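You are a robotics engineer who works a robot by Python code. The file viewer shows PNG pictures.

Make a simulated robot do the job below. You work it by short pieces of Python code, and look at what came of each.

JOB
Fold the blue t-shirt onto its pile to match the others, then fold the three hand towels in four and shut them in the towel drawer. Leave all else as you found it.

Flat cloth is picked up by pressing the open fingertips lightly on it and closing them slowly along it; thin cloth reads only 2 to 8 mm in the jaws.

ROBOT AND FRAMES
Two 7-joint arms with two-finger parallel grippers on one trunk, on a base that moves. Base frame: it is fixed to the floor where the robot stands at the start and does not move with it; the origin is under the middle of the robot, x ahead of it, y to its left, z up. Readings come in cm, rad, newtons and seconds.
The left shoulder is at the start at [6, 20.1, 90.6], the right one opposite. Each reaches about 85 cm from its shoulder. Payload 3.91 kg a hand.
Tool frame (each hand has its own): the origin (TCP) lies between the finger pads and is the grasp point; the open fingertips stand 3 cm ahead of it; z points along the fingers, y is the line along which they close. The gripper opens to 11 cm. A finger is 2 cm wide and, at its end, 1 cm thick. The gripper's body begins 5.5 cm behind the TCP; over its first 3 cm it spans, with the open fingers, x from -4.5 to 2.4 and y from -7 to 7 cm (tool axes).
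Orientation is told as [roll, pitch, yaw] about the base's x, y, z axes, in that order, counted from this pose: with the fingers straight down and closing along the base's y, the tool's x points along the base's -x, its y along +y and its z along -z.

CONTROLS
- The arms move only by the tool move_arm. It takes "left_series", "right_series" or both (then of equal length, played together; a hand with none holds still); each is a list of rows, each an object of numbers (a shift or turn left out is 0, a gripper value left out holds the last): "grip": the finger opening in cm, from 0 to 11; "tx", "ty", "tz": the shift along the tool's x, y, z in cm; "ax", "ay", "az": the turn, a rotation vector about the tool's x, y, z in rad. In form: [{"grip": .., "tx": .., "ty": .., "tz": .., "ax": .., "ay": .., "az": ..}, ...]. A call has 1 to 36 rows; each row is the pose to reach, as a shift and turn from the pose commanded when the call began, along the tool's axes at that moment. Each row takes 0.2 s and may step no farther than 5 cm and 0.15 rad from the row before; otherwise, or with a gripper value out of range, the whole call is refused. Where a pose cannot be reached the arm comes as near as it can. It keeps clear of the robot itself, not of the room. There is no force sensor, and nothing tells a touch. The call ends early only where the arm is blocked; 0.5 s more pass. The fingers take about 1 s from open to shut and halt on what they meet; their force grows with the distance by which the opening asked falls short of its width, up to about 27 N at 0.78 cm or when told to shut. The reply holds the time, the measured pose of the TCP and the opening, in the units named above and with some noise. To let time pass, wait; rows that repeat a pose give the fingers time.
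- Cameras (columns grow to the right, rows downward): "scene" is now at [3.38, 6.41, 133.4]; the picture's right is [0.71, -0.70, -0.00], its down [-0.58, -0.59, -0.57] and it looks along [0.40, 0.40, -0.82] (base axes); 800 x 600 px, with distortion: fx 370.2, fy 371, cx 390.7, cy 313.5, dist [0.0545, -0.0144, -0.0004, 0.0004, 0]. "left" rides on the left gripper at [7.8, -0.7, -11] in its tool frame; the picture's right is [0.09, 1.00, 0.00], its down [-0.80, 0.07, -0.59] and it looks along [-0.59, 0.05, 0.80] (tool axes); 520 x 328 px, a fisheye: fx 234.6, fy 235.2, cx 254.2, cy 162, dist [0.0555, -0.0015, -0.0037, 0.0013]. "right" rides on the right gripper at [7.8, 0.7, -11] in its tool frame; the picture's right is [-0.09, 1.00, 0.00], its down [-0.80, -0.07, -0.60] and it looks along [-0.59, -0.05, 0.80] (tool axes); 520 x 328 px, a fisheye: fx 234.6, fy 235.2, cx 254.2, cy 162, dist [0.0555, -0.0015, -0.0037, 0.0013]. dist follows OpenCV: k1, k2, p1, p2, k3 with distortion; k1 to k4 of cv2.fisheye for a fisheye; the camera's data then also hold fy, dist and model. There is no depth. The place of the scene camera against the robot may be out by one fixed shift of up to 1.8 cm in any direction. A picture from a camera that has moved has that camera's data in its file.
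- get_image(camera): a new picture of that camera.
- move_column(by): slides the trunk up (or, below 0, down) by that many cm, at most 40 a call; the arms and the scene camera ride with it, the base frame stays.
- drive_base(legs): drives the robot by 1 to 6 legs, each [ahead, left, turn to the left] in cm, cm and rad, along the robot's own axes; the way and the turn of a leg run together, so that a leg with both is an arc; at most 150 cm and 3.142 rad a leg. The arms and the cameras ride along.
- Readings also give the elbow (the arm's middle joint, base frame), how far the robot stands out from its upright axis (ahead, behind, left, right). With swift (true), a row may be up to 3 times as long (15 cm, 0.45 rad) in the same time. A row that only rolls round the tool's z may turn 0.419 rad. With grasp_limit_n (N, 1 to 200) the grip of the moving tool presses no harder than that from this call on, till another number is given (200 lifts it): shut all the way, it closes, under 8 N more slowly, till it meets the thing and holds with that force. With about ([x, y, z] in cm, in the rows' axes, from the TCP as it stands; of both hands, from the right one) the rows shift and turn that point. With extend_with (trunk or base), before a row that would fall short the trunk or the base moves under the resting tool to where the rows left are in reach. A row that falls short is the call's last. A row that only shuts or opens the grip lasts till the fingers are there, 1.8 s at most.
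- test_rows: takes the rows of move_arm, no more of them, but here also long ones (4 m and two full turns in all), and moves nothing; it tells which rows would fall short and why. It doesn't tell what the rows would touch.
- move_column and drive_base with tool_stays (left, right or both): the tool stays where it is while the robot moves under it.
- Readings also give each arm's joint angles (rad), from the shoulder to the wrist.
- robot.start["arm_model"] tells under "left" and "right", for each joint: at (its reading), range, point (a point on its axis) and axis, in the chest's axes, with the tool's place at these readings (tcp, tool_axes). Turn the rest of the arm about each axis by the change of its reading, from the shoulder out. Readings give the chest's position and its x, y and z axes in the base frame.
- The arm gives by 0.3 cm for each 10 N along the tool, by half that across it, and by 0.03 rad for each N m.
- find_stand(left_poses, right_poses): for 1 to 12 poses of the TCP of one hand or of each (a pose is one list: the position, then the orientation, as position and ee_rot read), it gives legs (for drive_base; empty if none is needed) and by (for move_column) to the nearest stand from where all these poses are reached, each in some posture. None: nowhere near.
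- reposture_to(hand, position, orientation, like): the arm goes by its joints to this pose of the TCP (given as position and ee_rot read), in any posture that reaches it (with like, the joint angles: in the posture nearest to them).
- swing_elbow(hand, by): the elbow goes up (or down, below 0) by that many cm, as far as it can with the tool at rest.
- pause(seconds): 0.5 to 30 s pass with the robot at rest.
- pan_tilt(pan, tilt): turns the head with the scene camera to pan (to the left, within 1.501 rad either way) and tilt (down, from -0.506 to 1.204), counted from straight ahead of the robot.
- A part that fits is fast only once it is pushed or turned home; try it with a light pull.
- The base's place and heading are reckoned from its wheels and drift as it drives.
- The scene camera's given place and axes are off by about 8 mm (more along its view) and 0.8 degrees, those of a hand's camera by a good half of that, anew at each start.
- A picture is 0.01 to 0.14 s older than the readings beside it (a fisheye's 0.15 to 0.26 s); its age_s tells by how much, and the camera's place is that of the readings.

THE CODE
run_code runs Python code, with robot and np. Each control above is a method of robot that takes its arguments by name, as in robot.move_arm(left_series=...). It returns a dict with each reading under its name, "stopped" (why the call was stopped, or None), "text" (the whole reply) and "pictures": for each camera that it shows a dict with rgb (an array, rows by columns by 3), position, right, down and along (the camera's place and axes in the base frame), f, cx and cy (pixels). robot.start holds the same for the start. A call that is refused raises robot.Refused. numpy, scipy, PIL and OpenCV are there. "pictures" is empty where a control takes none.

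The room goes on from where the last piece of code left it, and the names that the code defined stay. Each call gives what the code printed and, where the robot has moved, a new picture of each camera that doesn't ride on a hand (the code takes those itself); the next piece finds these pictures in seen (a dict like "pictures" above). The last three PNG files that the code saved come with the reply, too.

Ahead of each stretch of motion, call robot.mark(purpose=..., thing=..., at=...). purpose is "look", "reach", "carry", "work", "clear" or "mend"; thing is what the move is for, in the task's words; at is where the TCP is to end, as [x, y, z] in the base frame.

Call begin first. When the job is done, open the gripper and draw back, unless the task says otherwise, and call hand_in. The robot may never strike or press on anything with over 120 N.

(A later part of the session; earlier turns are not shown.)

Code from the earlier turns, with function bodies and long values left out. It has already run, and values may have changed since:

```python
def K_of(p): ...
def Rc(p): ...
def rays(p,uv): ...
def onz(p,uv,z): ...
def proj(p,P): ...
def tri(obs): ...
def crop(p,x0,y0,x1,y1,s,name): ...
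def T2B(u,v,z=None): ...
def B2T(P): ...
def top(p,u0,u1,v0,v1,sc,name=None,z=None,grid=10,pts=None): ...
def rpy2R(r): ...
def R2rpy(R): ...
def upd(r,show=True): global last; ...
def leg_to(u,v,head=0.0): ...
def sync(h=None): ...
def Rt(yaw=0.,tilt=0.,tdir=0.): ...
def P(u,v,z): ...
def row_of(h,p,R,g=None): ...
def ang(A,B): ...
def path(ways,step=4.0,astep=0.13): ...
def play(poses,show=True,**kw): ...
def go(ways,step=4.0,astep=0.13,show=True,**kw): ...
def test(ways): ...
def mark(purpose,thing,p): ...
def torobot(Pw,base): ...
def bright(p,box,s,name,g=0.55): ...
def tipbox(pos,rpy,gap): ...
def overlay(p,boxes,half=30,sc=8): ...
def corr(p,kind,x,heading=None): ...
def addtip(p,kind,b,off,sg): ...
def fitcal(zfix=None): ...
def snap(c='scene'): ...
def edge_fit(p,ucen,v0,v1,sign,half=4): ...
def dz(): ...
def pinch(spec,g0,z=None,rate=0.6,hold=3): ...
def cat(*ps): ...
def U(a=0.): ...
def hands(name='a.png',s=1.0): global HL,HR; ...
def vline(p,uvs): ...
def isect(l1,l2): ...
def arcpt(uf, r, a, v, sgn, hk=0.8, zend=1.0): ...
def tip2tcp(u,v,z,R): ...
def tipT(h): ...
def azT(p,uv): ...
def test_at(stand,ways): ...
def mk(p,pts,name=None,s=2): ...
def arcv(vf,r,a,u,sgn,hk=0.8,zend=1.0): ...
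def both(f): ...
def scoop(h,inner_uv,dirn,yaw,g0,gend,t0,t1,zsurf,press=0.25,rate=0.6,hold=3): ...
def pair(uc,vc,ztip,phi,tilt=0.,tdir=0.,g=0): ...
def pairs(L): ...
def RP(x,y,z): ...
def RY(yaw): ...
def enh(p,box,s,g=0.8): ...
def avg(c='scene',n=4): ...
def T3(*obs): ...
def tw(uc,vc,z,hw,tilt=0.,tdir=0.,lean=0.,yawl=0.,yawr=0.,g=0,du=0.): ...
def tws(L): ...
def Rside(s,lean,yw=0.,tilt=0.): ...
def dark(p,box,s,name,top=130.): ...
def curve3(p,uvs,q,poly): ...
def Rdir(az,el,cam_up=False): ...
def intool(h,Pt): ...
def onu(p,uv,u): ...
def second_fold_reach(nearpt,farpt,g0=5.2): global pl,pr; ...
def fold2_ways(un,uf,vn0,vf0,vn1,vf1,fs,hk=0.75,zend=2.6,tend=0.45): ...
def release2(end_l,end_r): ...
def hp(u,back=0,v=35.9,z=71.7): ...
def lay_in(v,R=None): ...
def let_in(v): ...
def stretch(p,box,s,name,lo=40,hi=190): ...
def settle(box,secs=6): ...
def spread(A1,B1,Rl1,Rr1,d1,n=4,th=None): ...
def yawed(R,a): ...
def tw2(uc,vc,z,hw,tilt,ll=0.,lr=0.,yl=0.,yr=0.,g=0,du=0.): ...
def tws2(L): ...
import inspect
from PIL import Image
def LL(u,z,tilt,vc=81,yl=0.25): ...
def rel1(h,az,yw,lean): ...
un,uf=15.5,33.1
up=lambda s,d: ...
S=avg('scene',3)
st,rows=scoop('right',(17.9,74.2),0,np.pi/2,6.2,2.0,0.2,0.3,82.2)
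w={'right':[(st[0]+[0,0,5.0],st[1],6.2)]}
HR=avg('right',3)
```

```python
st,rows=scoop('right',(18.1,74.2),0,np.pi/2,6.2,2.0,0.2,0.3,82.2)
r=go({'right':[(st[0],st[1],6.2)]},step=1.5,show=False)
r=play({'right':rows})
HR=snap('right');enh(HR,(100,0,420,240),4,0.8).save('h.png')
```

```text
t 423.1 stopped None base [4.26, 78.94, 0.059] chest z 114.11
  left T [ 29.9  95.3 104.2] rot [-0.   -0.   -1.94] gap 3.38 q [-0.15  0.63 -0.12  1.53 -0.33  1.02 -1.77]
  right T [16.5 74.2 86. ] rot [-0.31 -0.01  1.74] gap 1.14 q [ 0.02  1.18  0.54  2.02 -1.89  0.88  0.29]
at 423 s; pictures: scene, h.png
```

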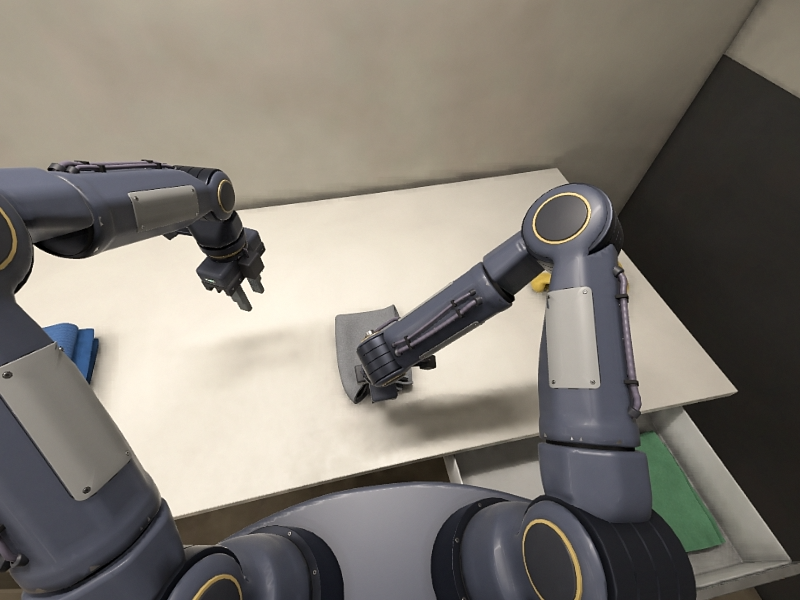

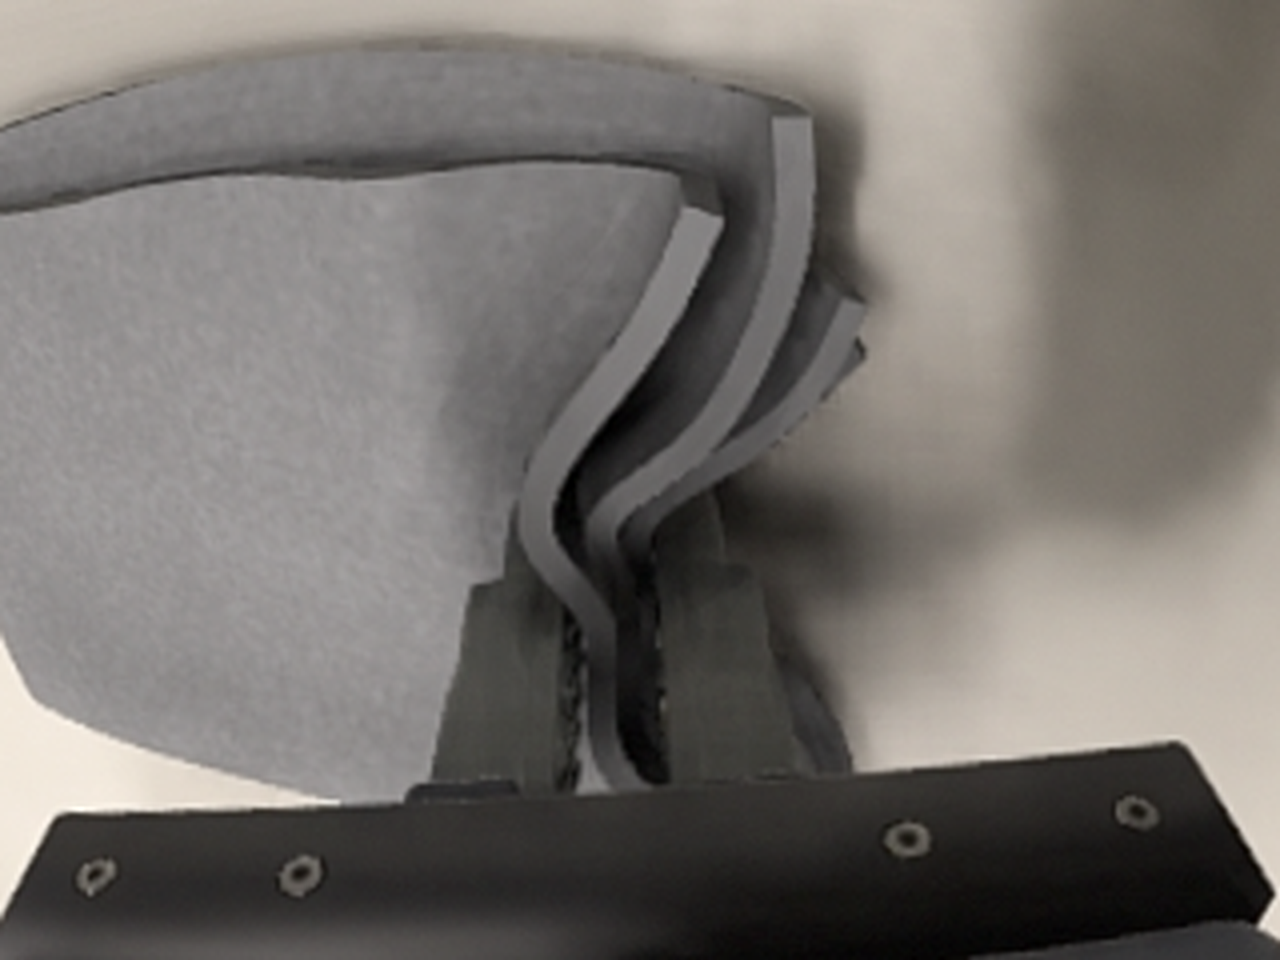

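```python
R=Rt(np.pi/2)
w={'right':[(tip2tcp(19,74.2,90,Rt(np.pi/2,0.15,0)),Rt(np.pi/2,0.15,0),0),(tip2tcp(22,74,99,R),R,0),(tip2tcp(21,71,105,R),R,0)]}
mark('carry','grey hand towel',tip2tcp(-19.3,36.9,71.2,R))
r=go(w,step=[1.6,2.3,2.3])
hands('h.png')
S=snap('scene');enh(S,(290,250,470,430),5,0.7).save('z.png')
```

```text
t 426.3 stopped None base [4.26, 78.93, 0.059] chest z 114.18
  left T [ 30.   95.2 104.1] rot [-0.   -0.   -1.94] gap 3.38 q [-0.17  0.63 -0.15  1.54 -0.31  1.02 -1.79]
  right T [ 21.2  70.8 108. ] rot [0.   0.   1.73] gap 1.07 q [ 0.13  0.83  0.94  1.62 -0.93  1.38 -0.6 ]
at 427 s; pictures: scene, h.png, z.png
```

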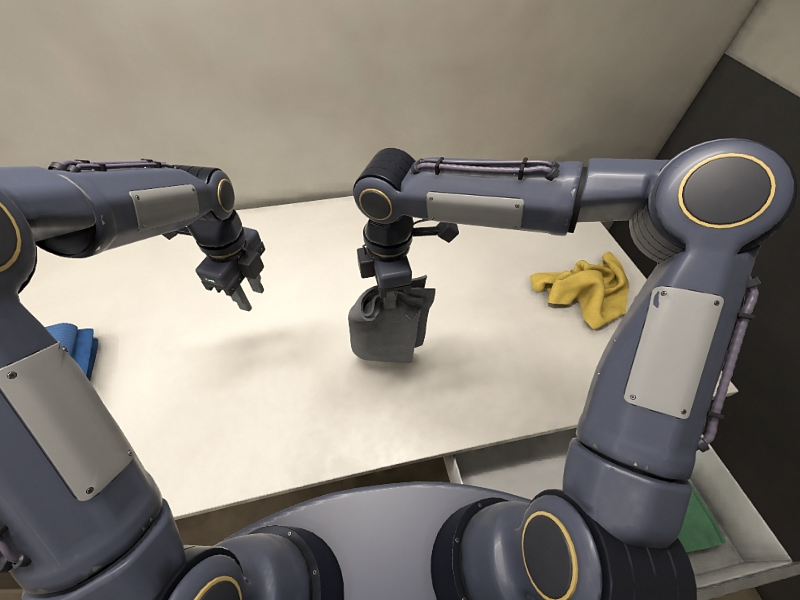

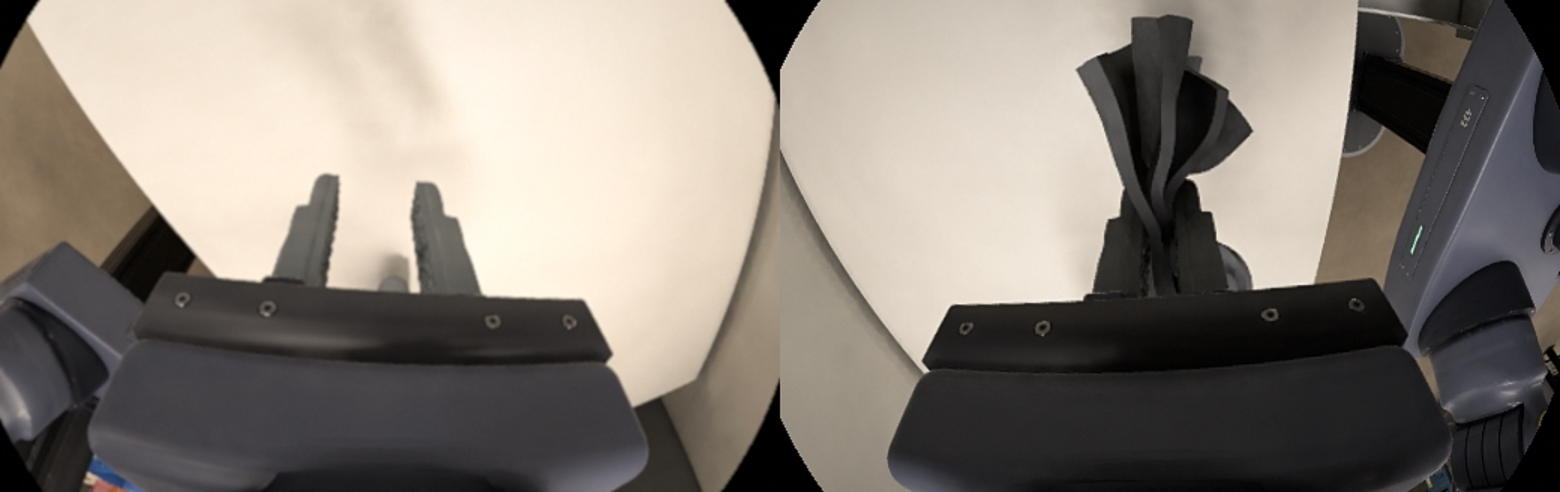

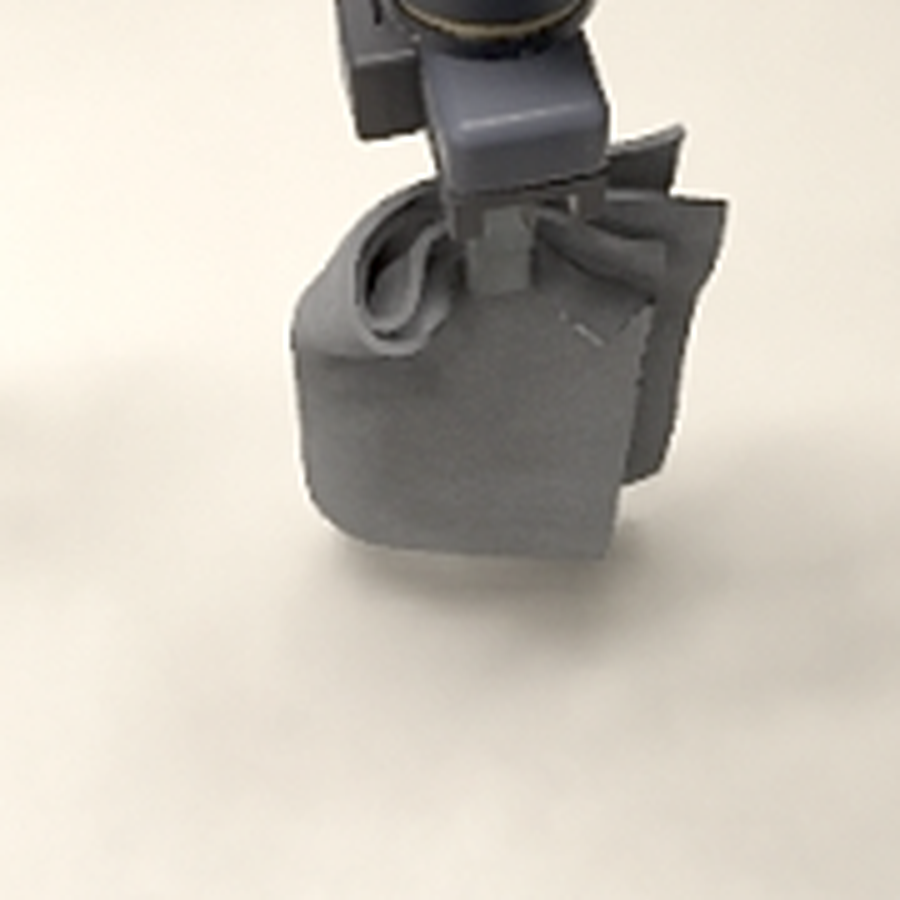

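```python
vs=37.0
w={'right':[(P(8,48,108),R,0),(P(-4,38.5,106),R,0),(P(-6.5,vs,101),R,0),(P(-6.5,vs,95),R,0)]}
print(test({'right':w['right']+lay_in(vs)['right']}))
r=go(w,step=[3.2,3,2.2,2])
hands('h.png');S=snap('scene');enh(S,(480,340,800,600),4,0.7).save('z.png')
```

```text
every row is in reach
t 435.2 stopped None base [4.26, 78.93, 0.059] chest z 114.02
  left T [ 29.9  95.2 104.2] rot [-0.   -0.   -1.94] gap 3.38 q [-0.17  0.63 -0.15  1.53 -0.31  1.02 -1.79]
  right T [-6.5 36.9 94.9] rot [-0.    0.    1.73] gap 1.07 q [ 1.58  0.22  0.77  2.33 -0.84  0.53 -1.82]
at 436 s; pictures: scene, h.png, z.png
```

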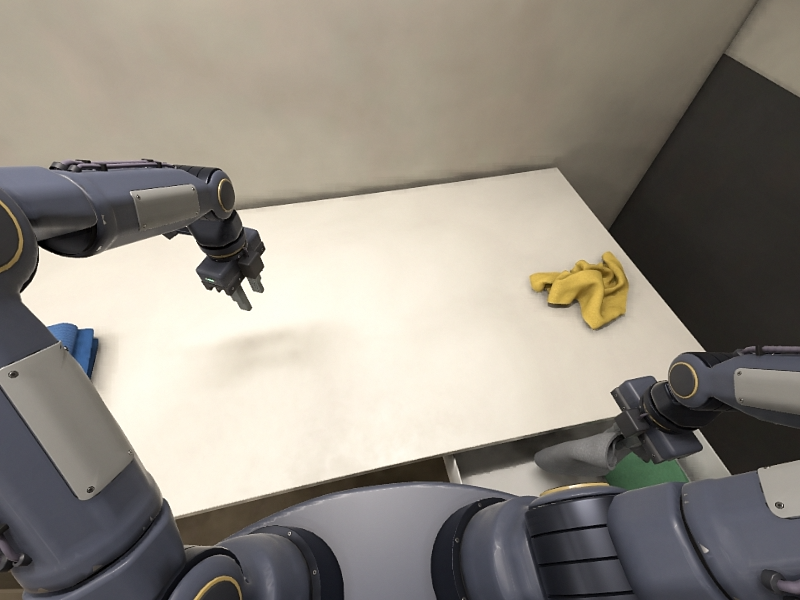

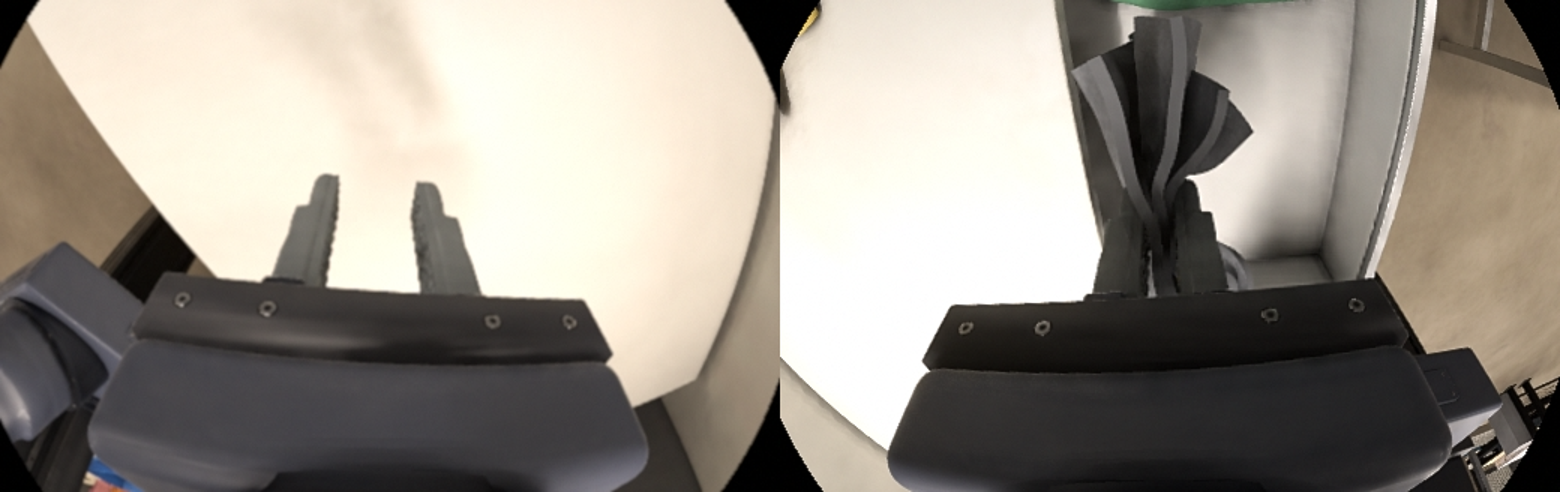

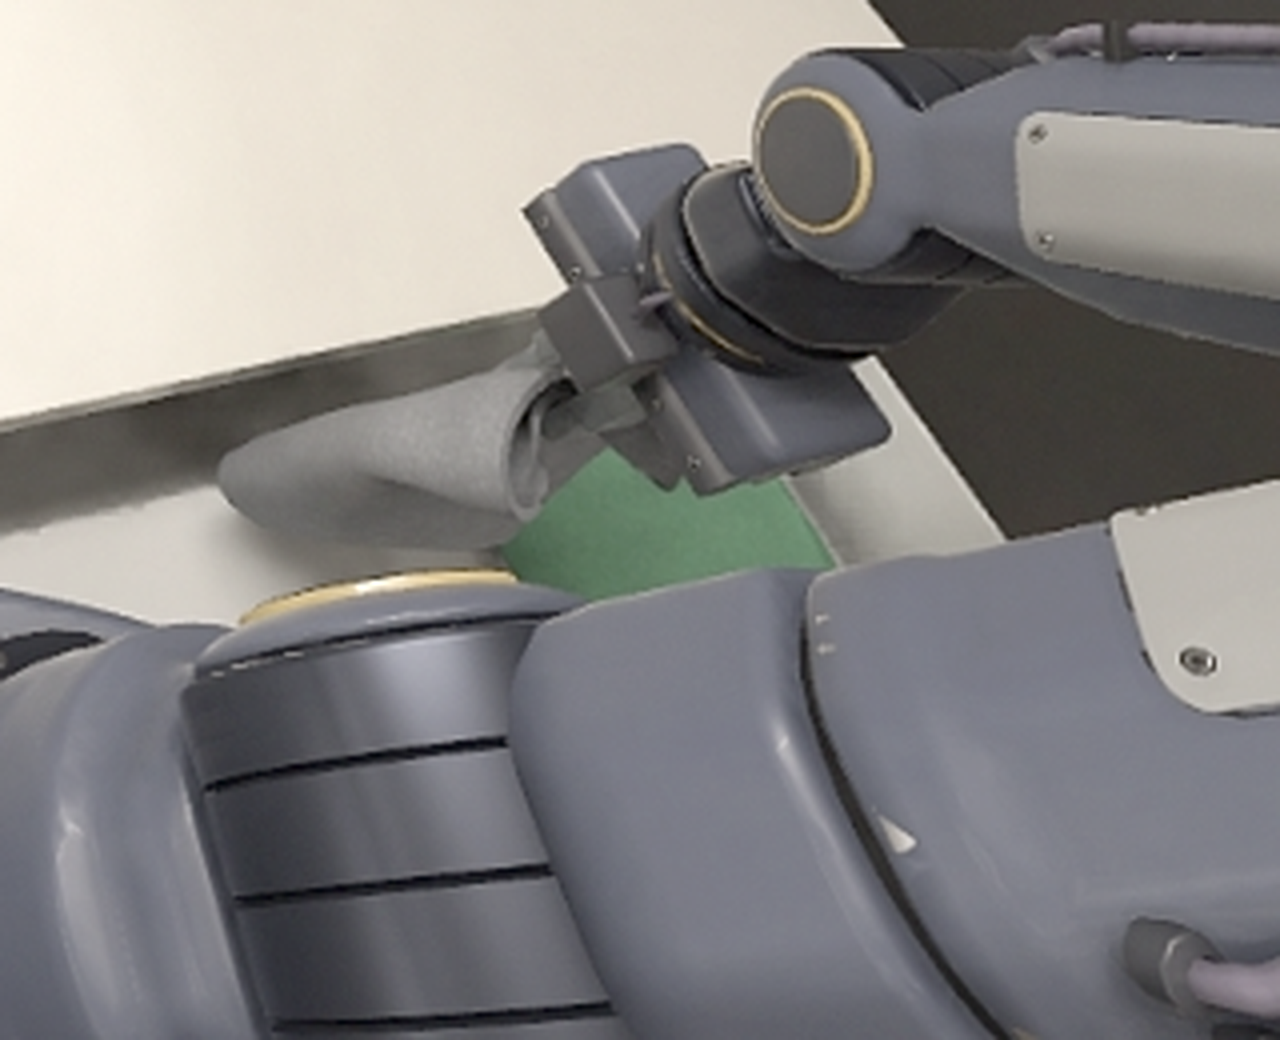

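```python
def lay_in2(v):
    return {'right':[(tip2tcp(u,v,z,Rt(np.pi/2,t,0)),Rt(np.pi/2,t,0),0) for u,z,t in [(-4.8,87,0.22),(-6.6,83.3,0.25),(-10.3,78.9,0.2),(-15,74.3,0.08),(-19.3,71.2,0)]]}
w=lay_in2(vs);print(test(w))
r=go(w,step=[2,1.3,1.6,1.6,1.3])
HR=snap('right');enh(HR,(40,0,480,240),3.3,0.7).save('h.png')
```

```text
every row is in reach
t 441.1 stopped None base [4.26, 78.93, 0.059] chest z 114.06
  left T [ 29.9  95.1 104.2] rot [-0.   -0.   -1.94] gap 3.38 q [-0.17  0.63 -0.15  1.53 -0.31  1.02 -1.79]
  right T [-19.1  36.8  74.1] rot [-0.   -0.    1.73] gap 1.07 q [ 1.83  0.98  0.4   2.2  -2.43  0.47 -0.91]
at 441 s; pictures: scene, h.png
```

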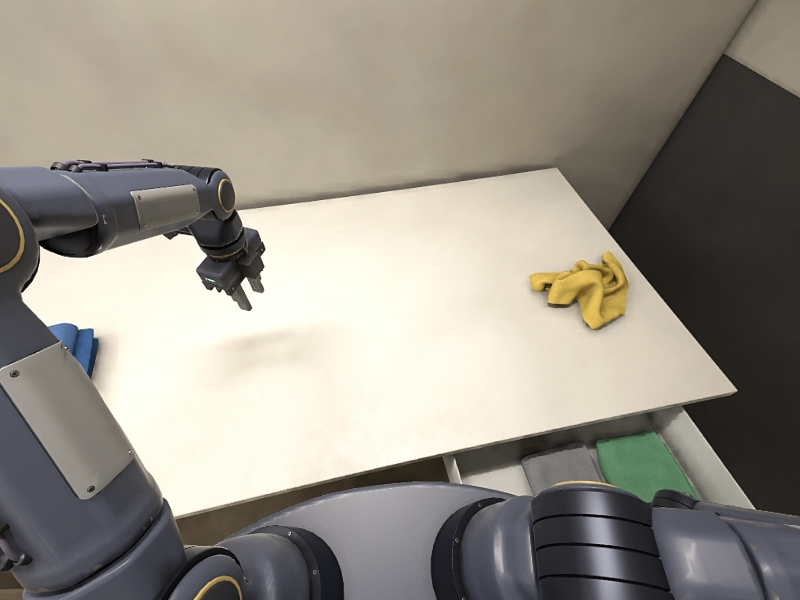

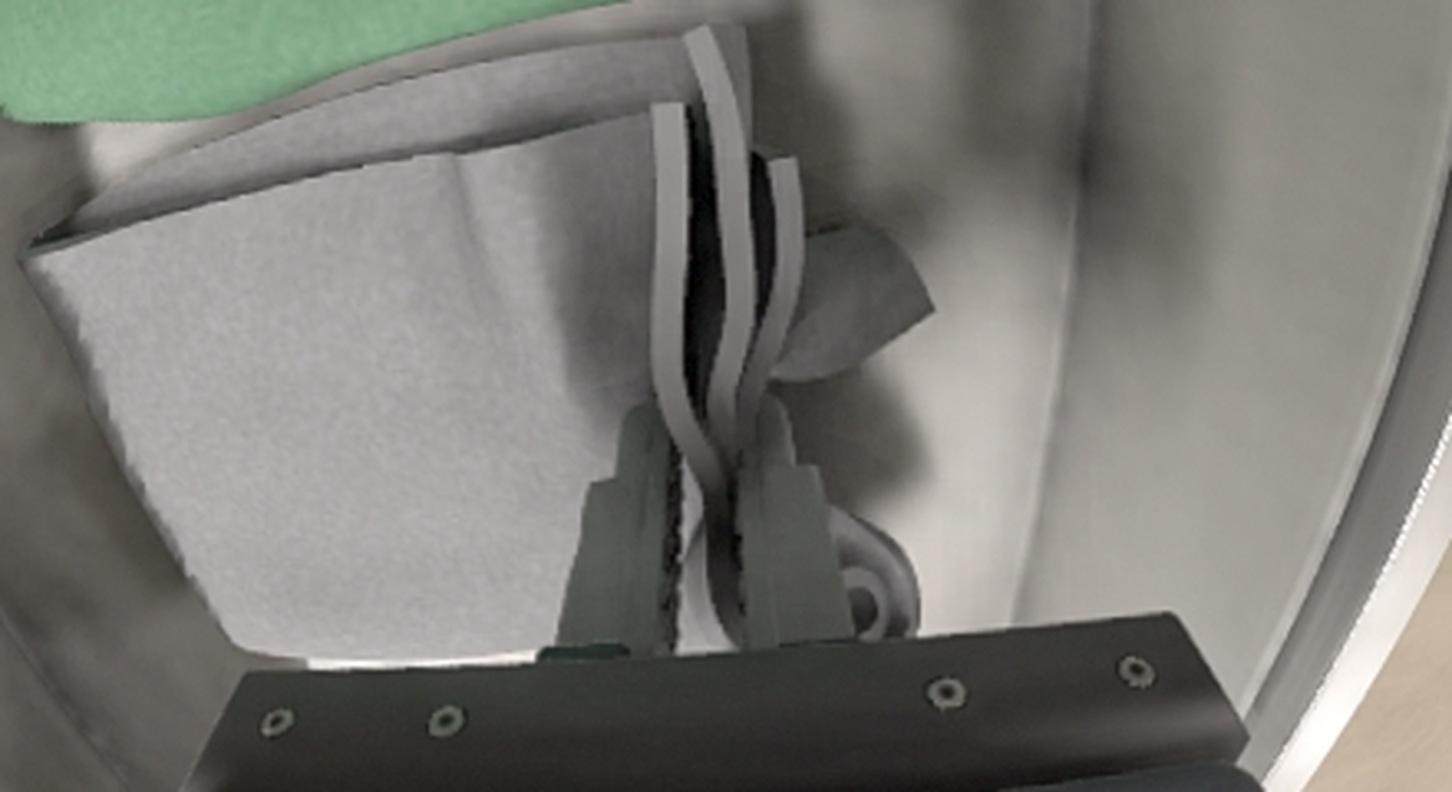

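```python
w=let_in(vs)
mark('clear','grey hand towel',w['right'][-1][0])
r=go(w,step=[0.3,0.45,0.6,1.3,3])
HR=avg('right',3);enh(HR,(40,0,480,240),3.3,0.7).save('h.png')
top(HR,-32,4,5,65,16,'t1.png',68.3,10)
```

```text
t 445.9 stopped None base [4.26, 78.93, 0.059] chest z 114.06
  left T [ 29.9  95.2 104.2] rot [-0.   -0.   -1.94] gap 3.38 q [-0.17  0.63 -0.15  1.53 -0.31  1.02 -1.79]
  right T [-18.9  37.   87.8] rot [ 0.   -0.    1.73] gap 3.99 q [ 1.3   0.38 -0.14  2.43 -1.96  0.   -1.13]
at 446 s; pictures: scene, h.png, t1.png
```

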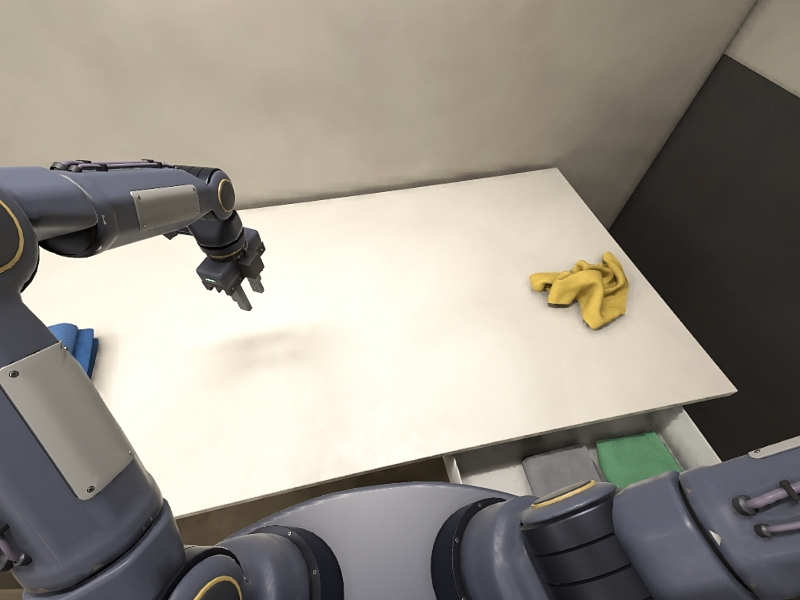

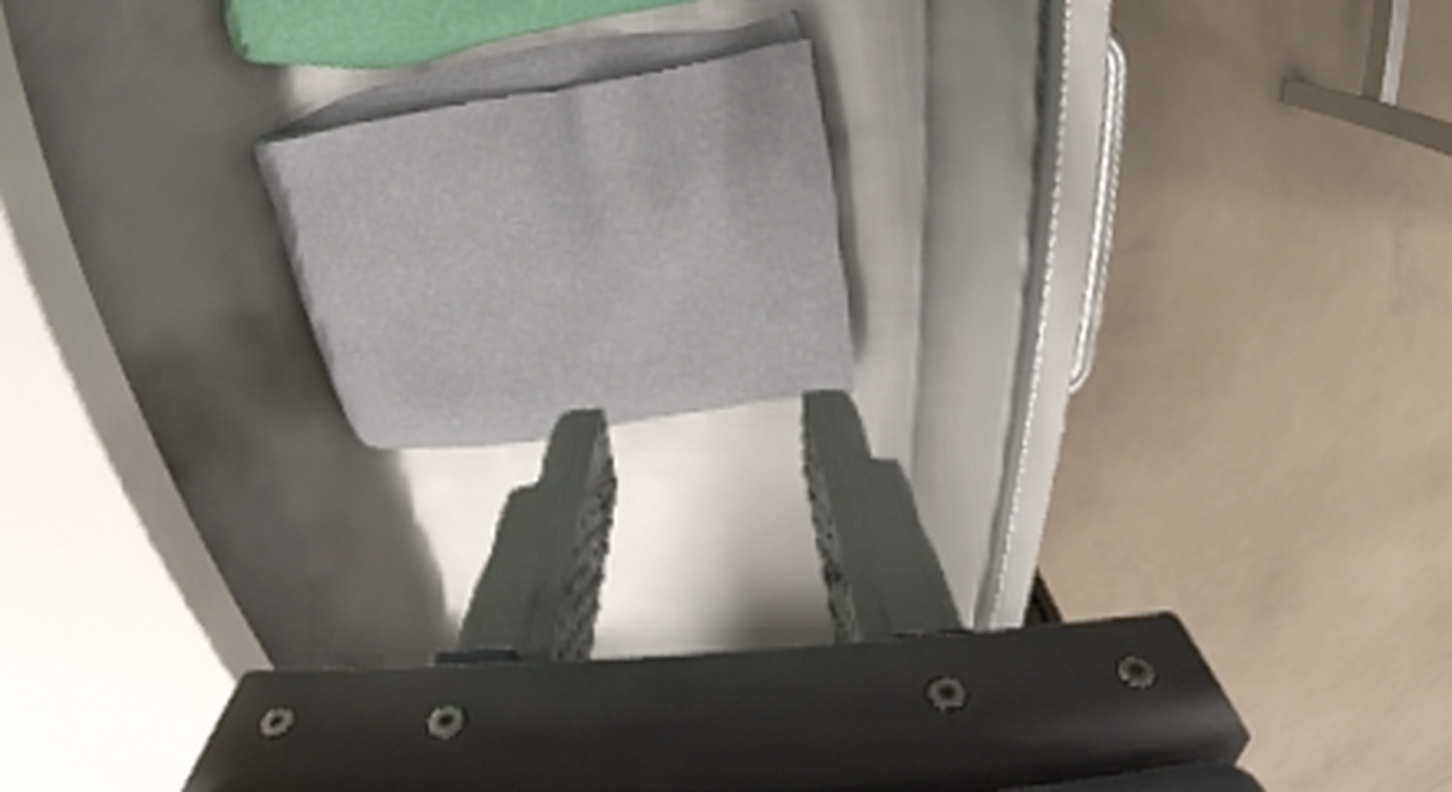

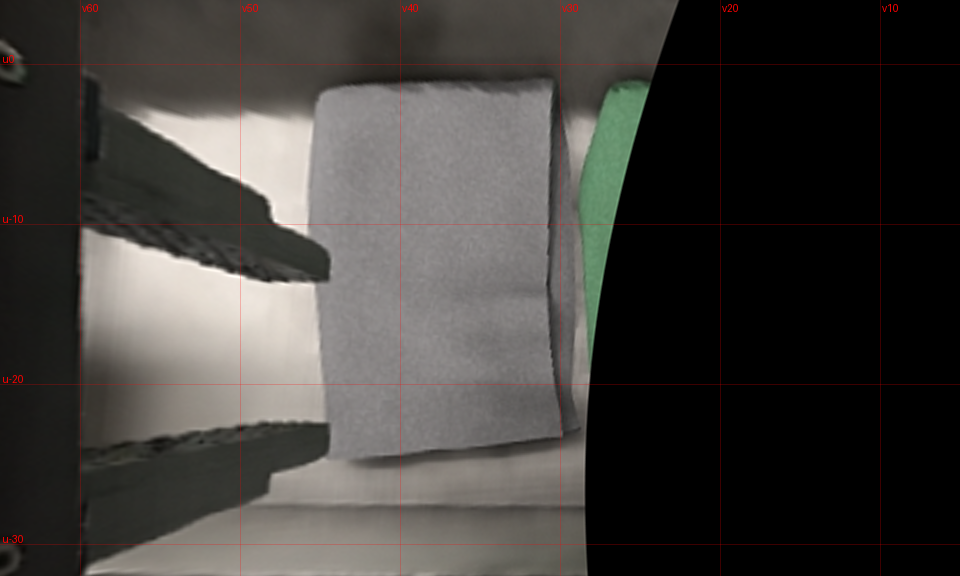

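```python
HR=avg('right',8)
a=HR['rgb'].astype(float);im=np.clip((a-90)/(170-90),0,1)*255
Image.fromarray(im.astype(np.uint8)).crop((110,0,320,145)).resize((210*6,145*6),Image.LANCZOS).save('h.png')
SY=avg('scene',10);enh(SY,(520,240,640,340),11,1.0).save('z.png')
top(SY,10,50,-2,38,22,'t1.png',83.5,5)
```

```text
at 446 s; pictures: h.png, z.png, t1.png
```

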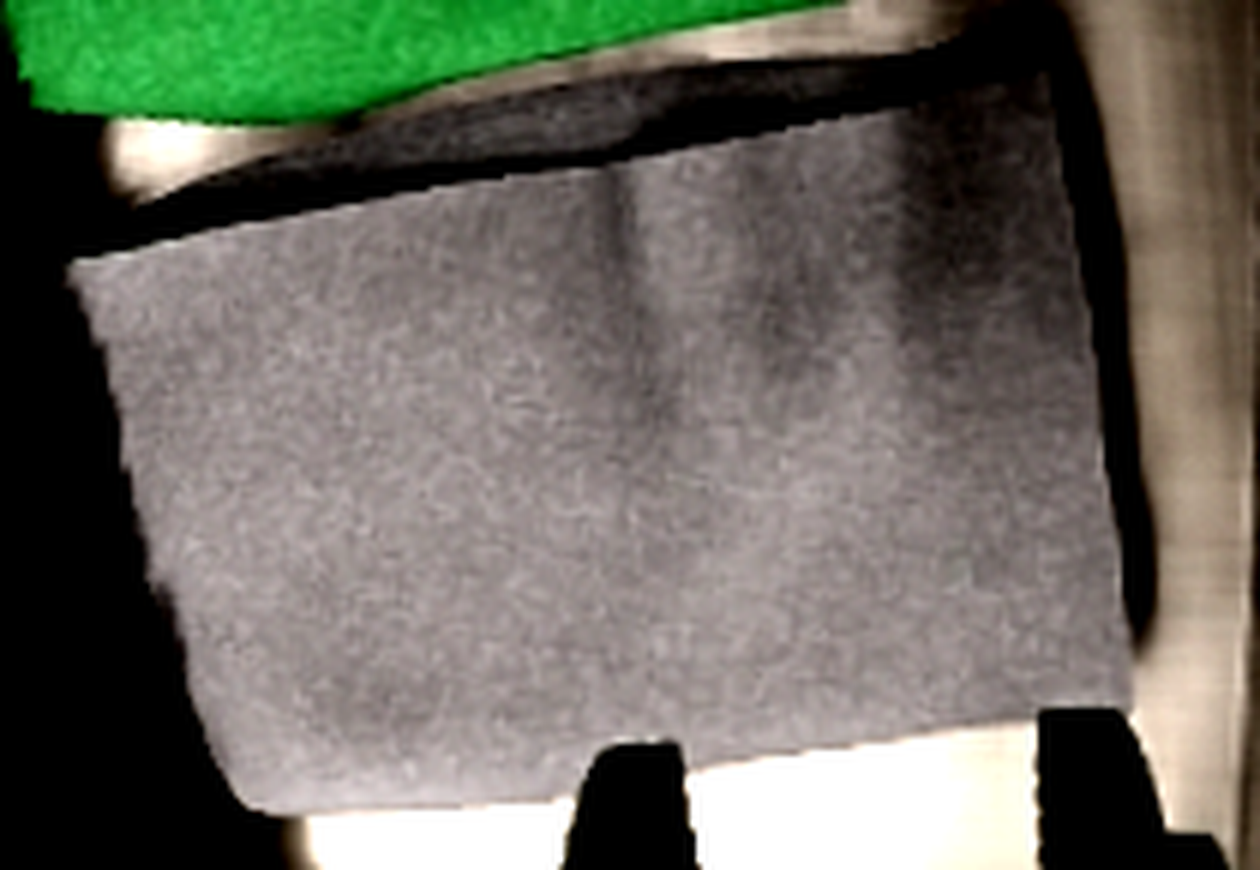

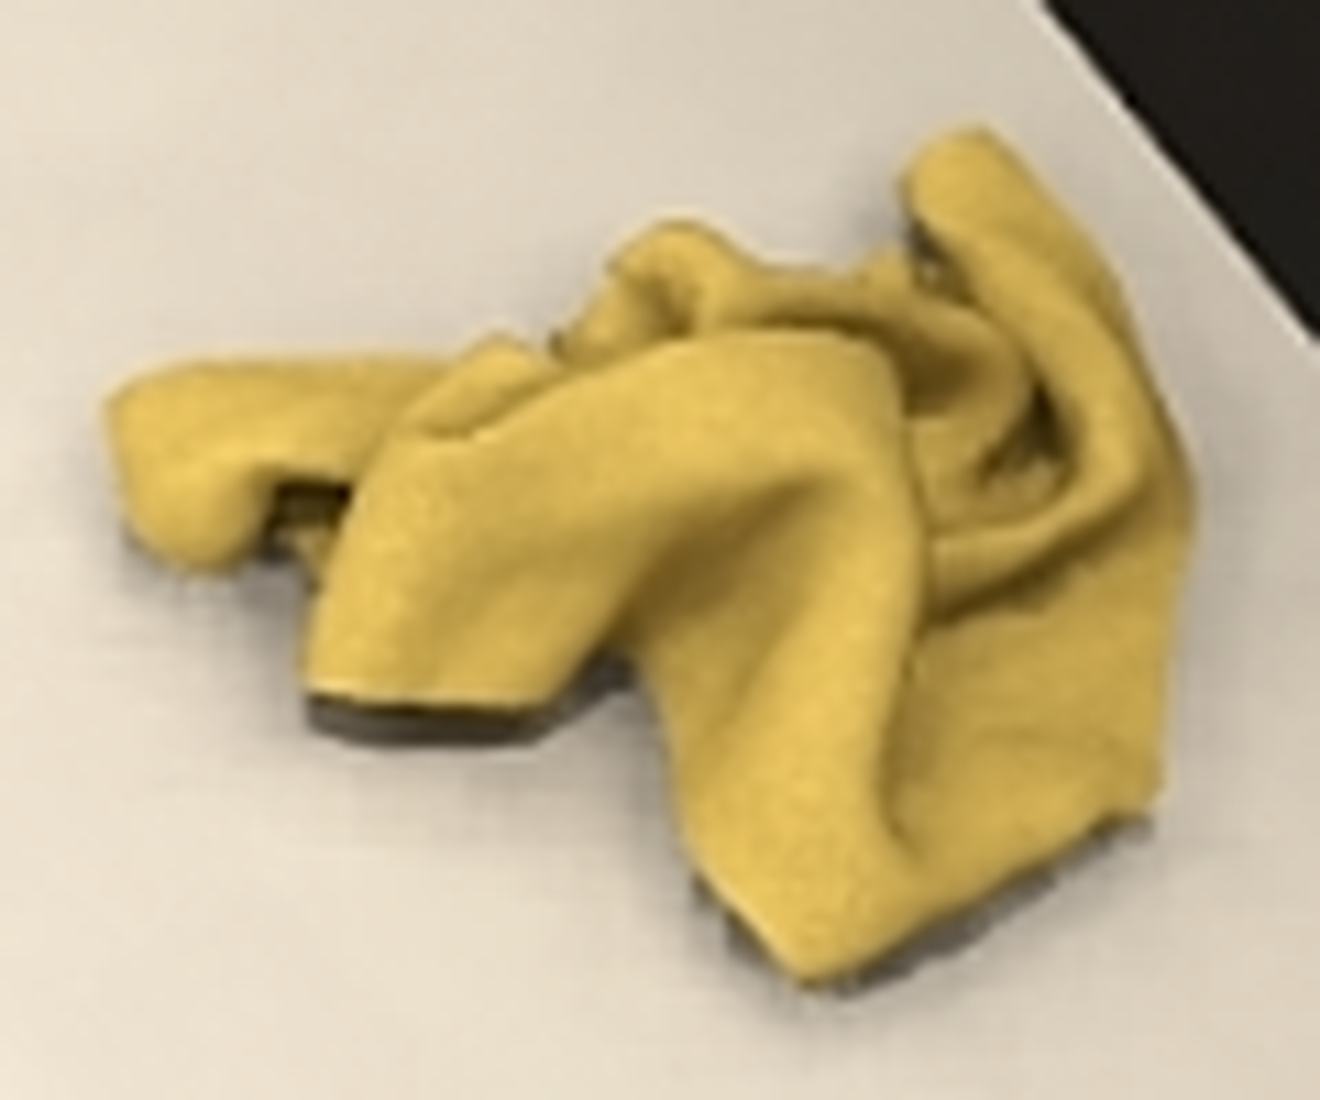

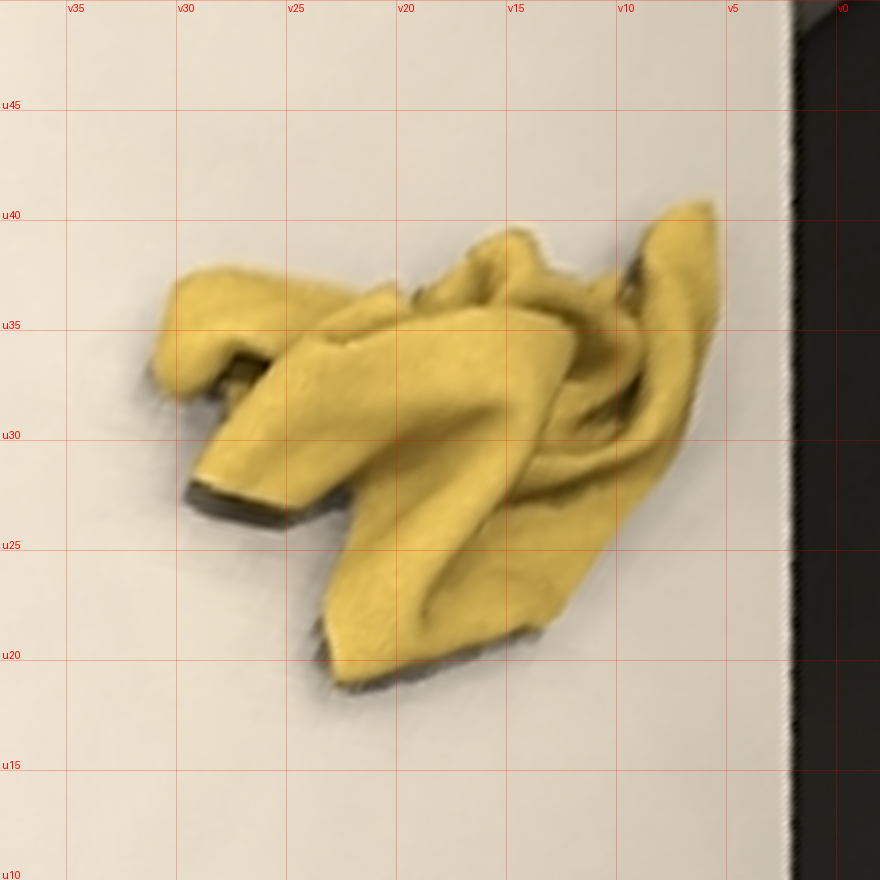

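```python
HG1=HR
R2=Rt(np.pi/2,0.15,np.pi/2)
w={'right':[(P(-16,22,83),R2,4.0)]}
print(test(w))
mark('look','grey hand towel',w['right'][-1][0])
r=go(w,step=3)
HG2=avg('right',8);enh(HG2,(90,20,400,210),4.6,0.7).save('h.png')
top(HG2,-30,2,18,50,25,'t1.png',68.8,5)
```

```text
every row is in reach
t 447.7 stopped None base [4.26, 78.93, 0.059] chest z 113.98
  left T [ 29.9  95.1 104.2] rot [-0.   -0.   -1.94] gap 3.38 q [-0.17  0.63 -0.15  1.53 -0.31  1.02 -1.79]
  right T [-16.   22.1  82.8] rot [ 0.   -0.15  1.73] gap 3.99 q [ 0.81  0.83 -0.81  1.75 -2.3  -0.71 -0.55]
at 448 s; pictures: scene, h.png, t1.png
```

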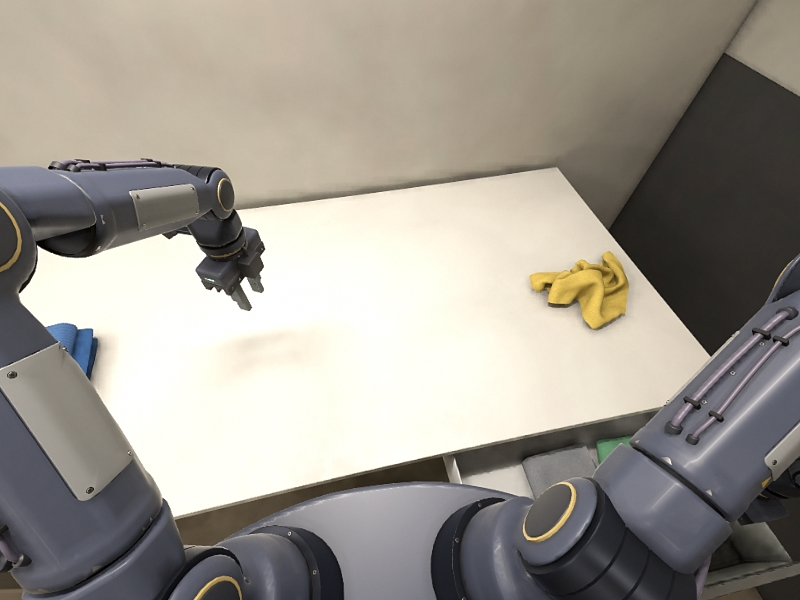

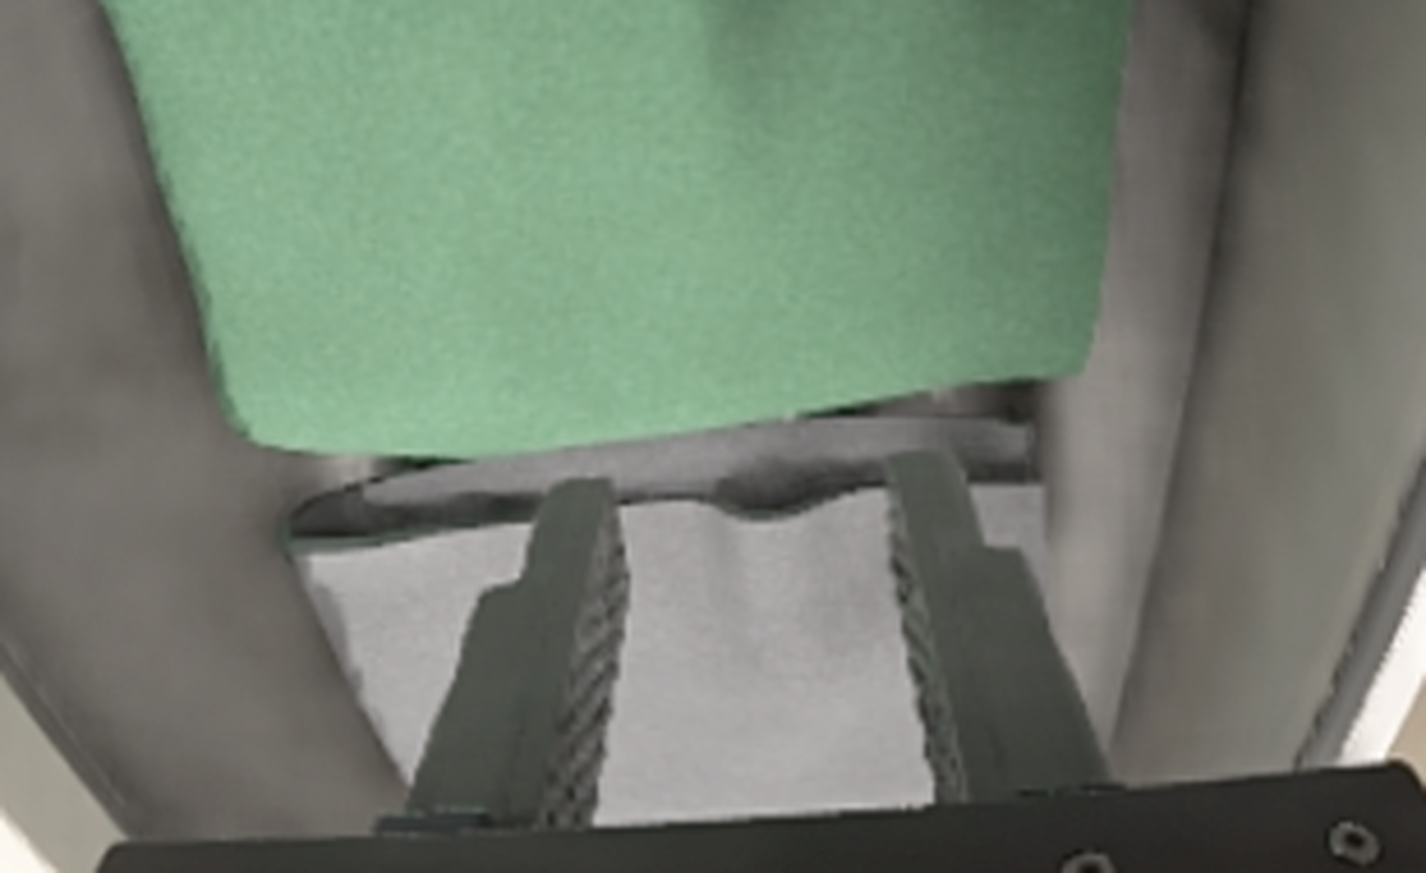

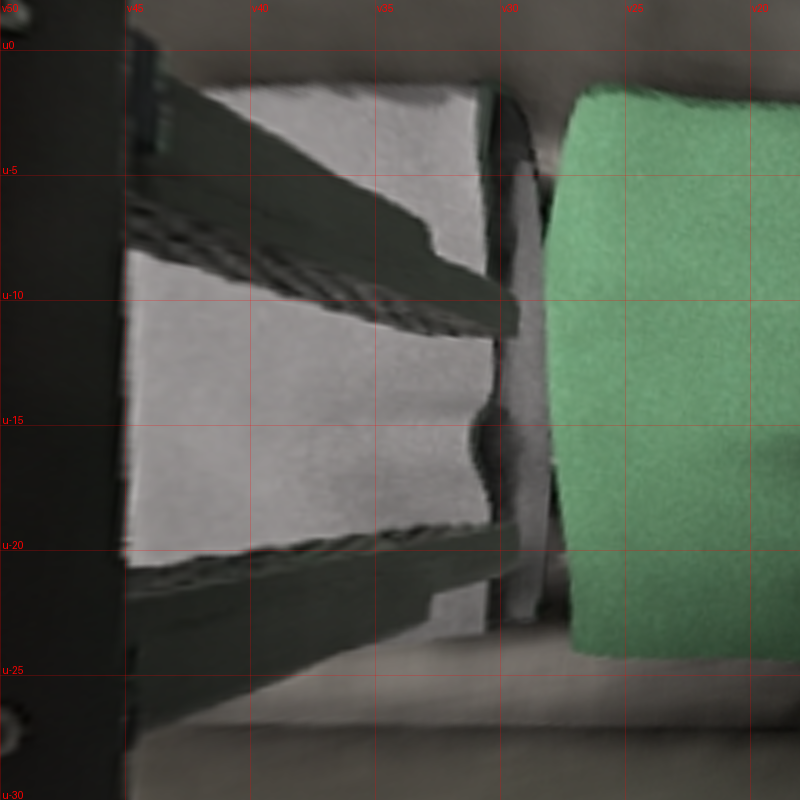

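```python
HG2=avg('right',16)
a=HG2['rgb'].astype(float);im=np.clip((a-10)/(150-10),0,1)**0.8*255
Image.fromarray(im.astype(np.uint8)).crop((270,90,340,145)).resize((70*18,55*18),Image.BICUBIC).save('h.png')
print(B2T(HG2['position']),B2T(HG1['position']))
```

```text
[-16.45893464  12.62112691  92.49486118] [-19.50000816  29.17737996  98.89706059]
at 448 s; pictures: h.png
```

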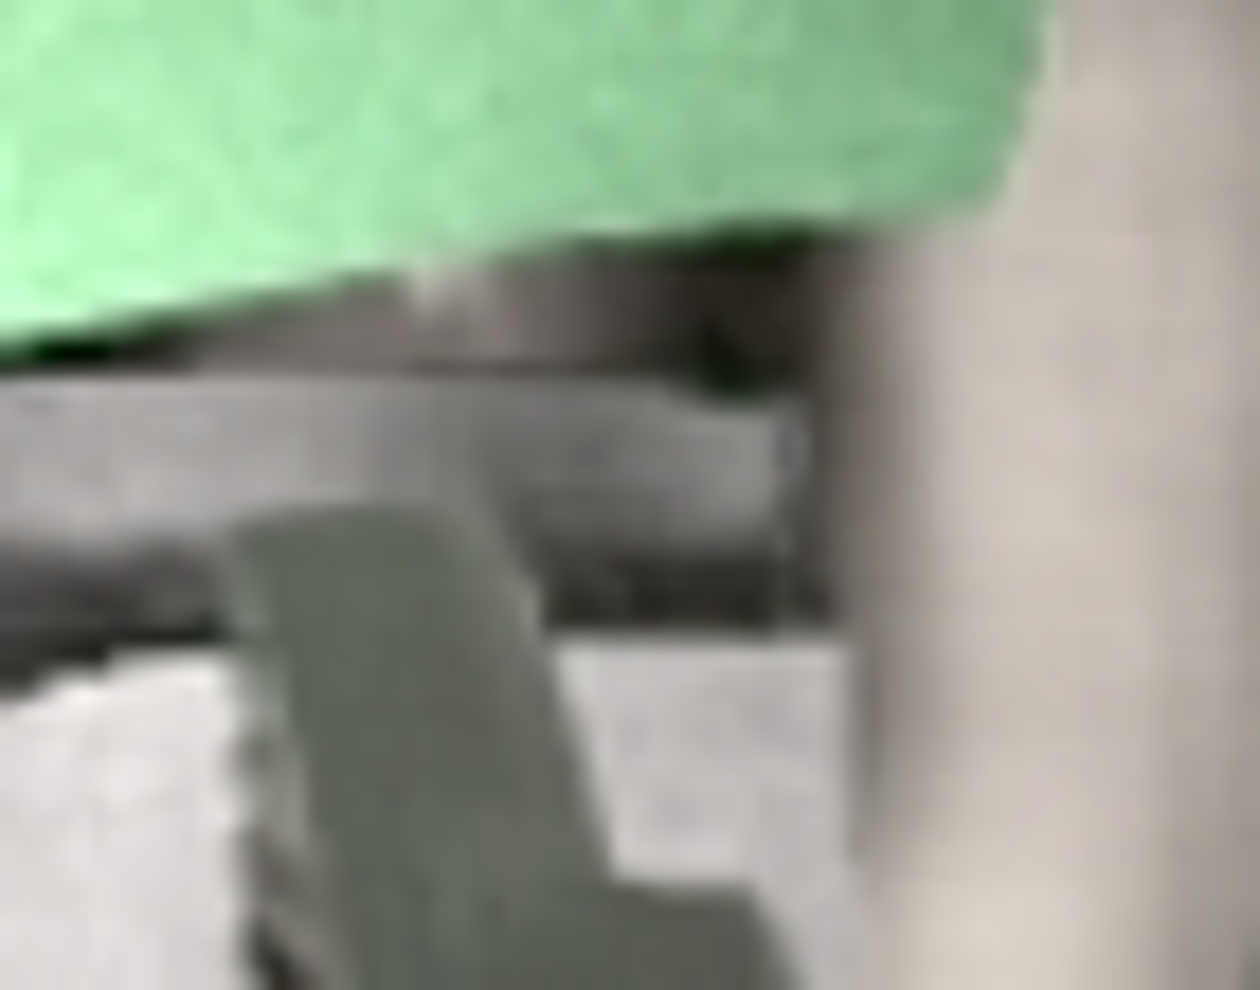

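```python
RLk=Rt(-0.35,0.35,-0.35);pLk=P(24,35,100)
w={'right':[(P(-12,27,100),Rt(0.9,0.15,-0.8),4.0)]}
print(test(w),test({'right':w['right']+[(pLk,RLk,4.0)]}))
mark('reach','yellow hand towel',P(36,29,87))
r=go(w,step=4)
```

```text
every row is in reach every row is in reach
t 450.0 stopped None base [4.26, 78.93, 0.059] chest z 114.25
  left T [ 29.9  95.2 104.2] rot [-0.   -0.   -1.94] gap 3.38 q [-0.17  0.63 -0.15  1.53 -0.31  1.02 -1.79]
  right T [-11.9  26.9  99.9] rot [-0.15  0.02  1.06] gap 3.99 q [-0.11  0.33 -1.55  2.15 -2.49 -0.6   0.28]
at 450 s; pictures: scene
```

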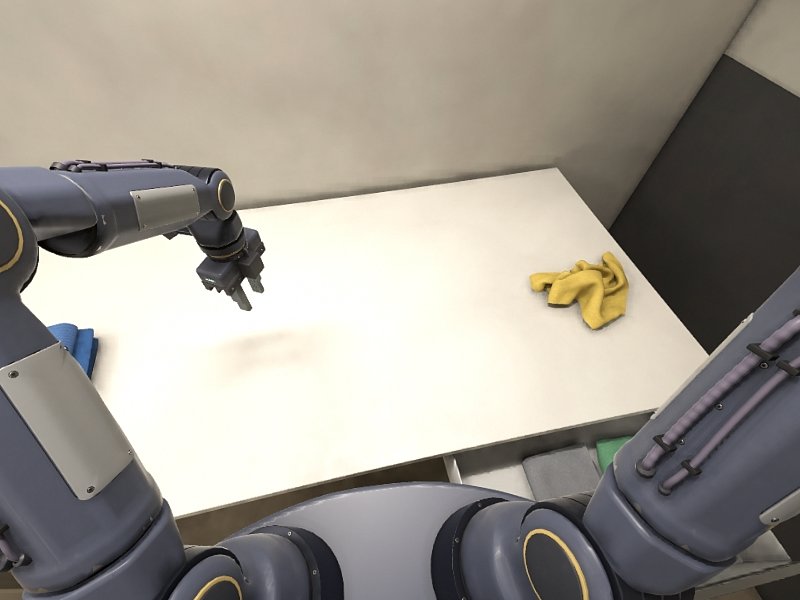

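```python
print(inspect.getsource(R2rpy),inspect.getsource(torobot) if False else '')
r=robot.reposture_to(hand='right',position=list(map(float,pLk)),orientation=list(map(float,R2rpy(RLk))),like=[0.6,0.8,0.3,1.4,-0.4,0.7,0.3])
upd(r,True);sync()
HY1=avg('right',6);enh(HY1,(80,0,440,230),4,0.9).save('h.png')
```

```text
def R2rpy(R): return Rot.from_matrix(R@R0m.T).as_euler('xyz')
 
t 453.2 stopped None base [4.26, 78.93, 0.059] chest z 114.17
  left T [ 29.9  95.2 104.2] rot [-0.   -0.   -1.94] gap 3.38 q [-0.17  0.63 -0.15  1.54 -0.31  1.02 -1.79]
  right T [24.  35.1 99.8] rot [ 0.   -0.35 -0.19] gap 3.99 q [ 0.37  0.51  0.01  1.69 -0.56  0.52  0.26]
at 453 s; pictures: scene, h.png
```

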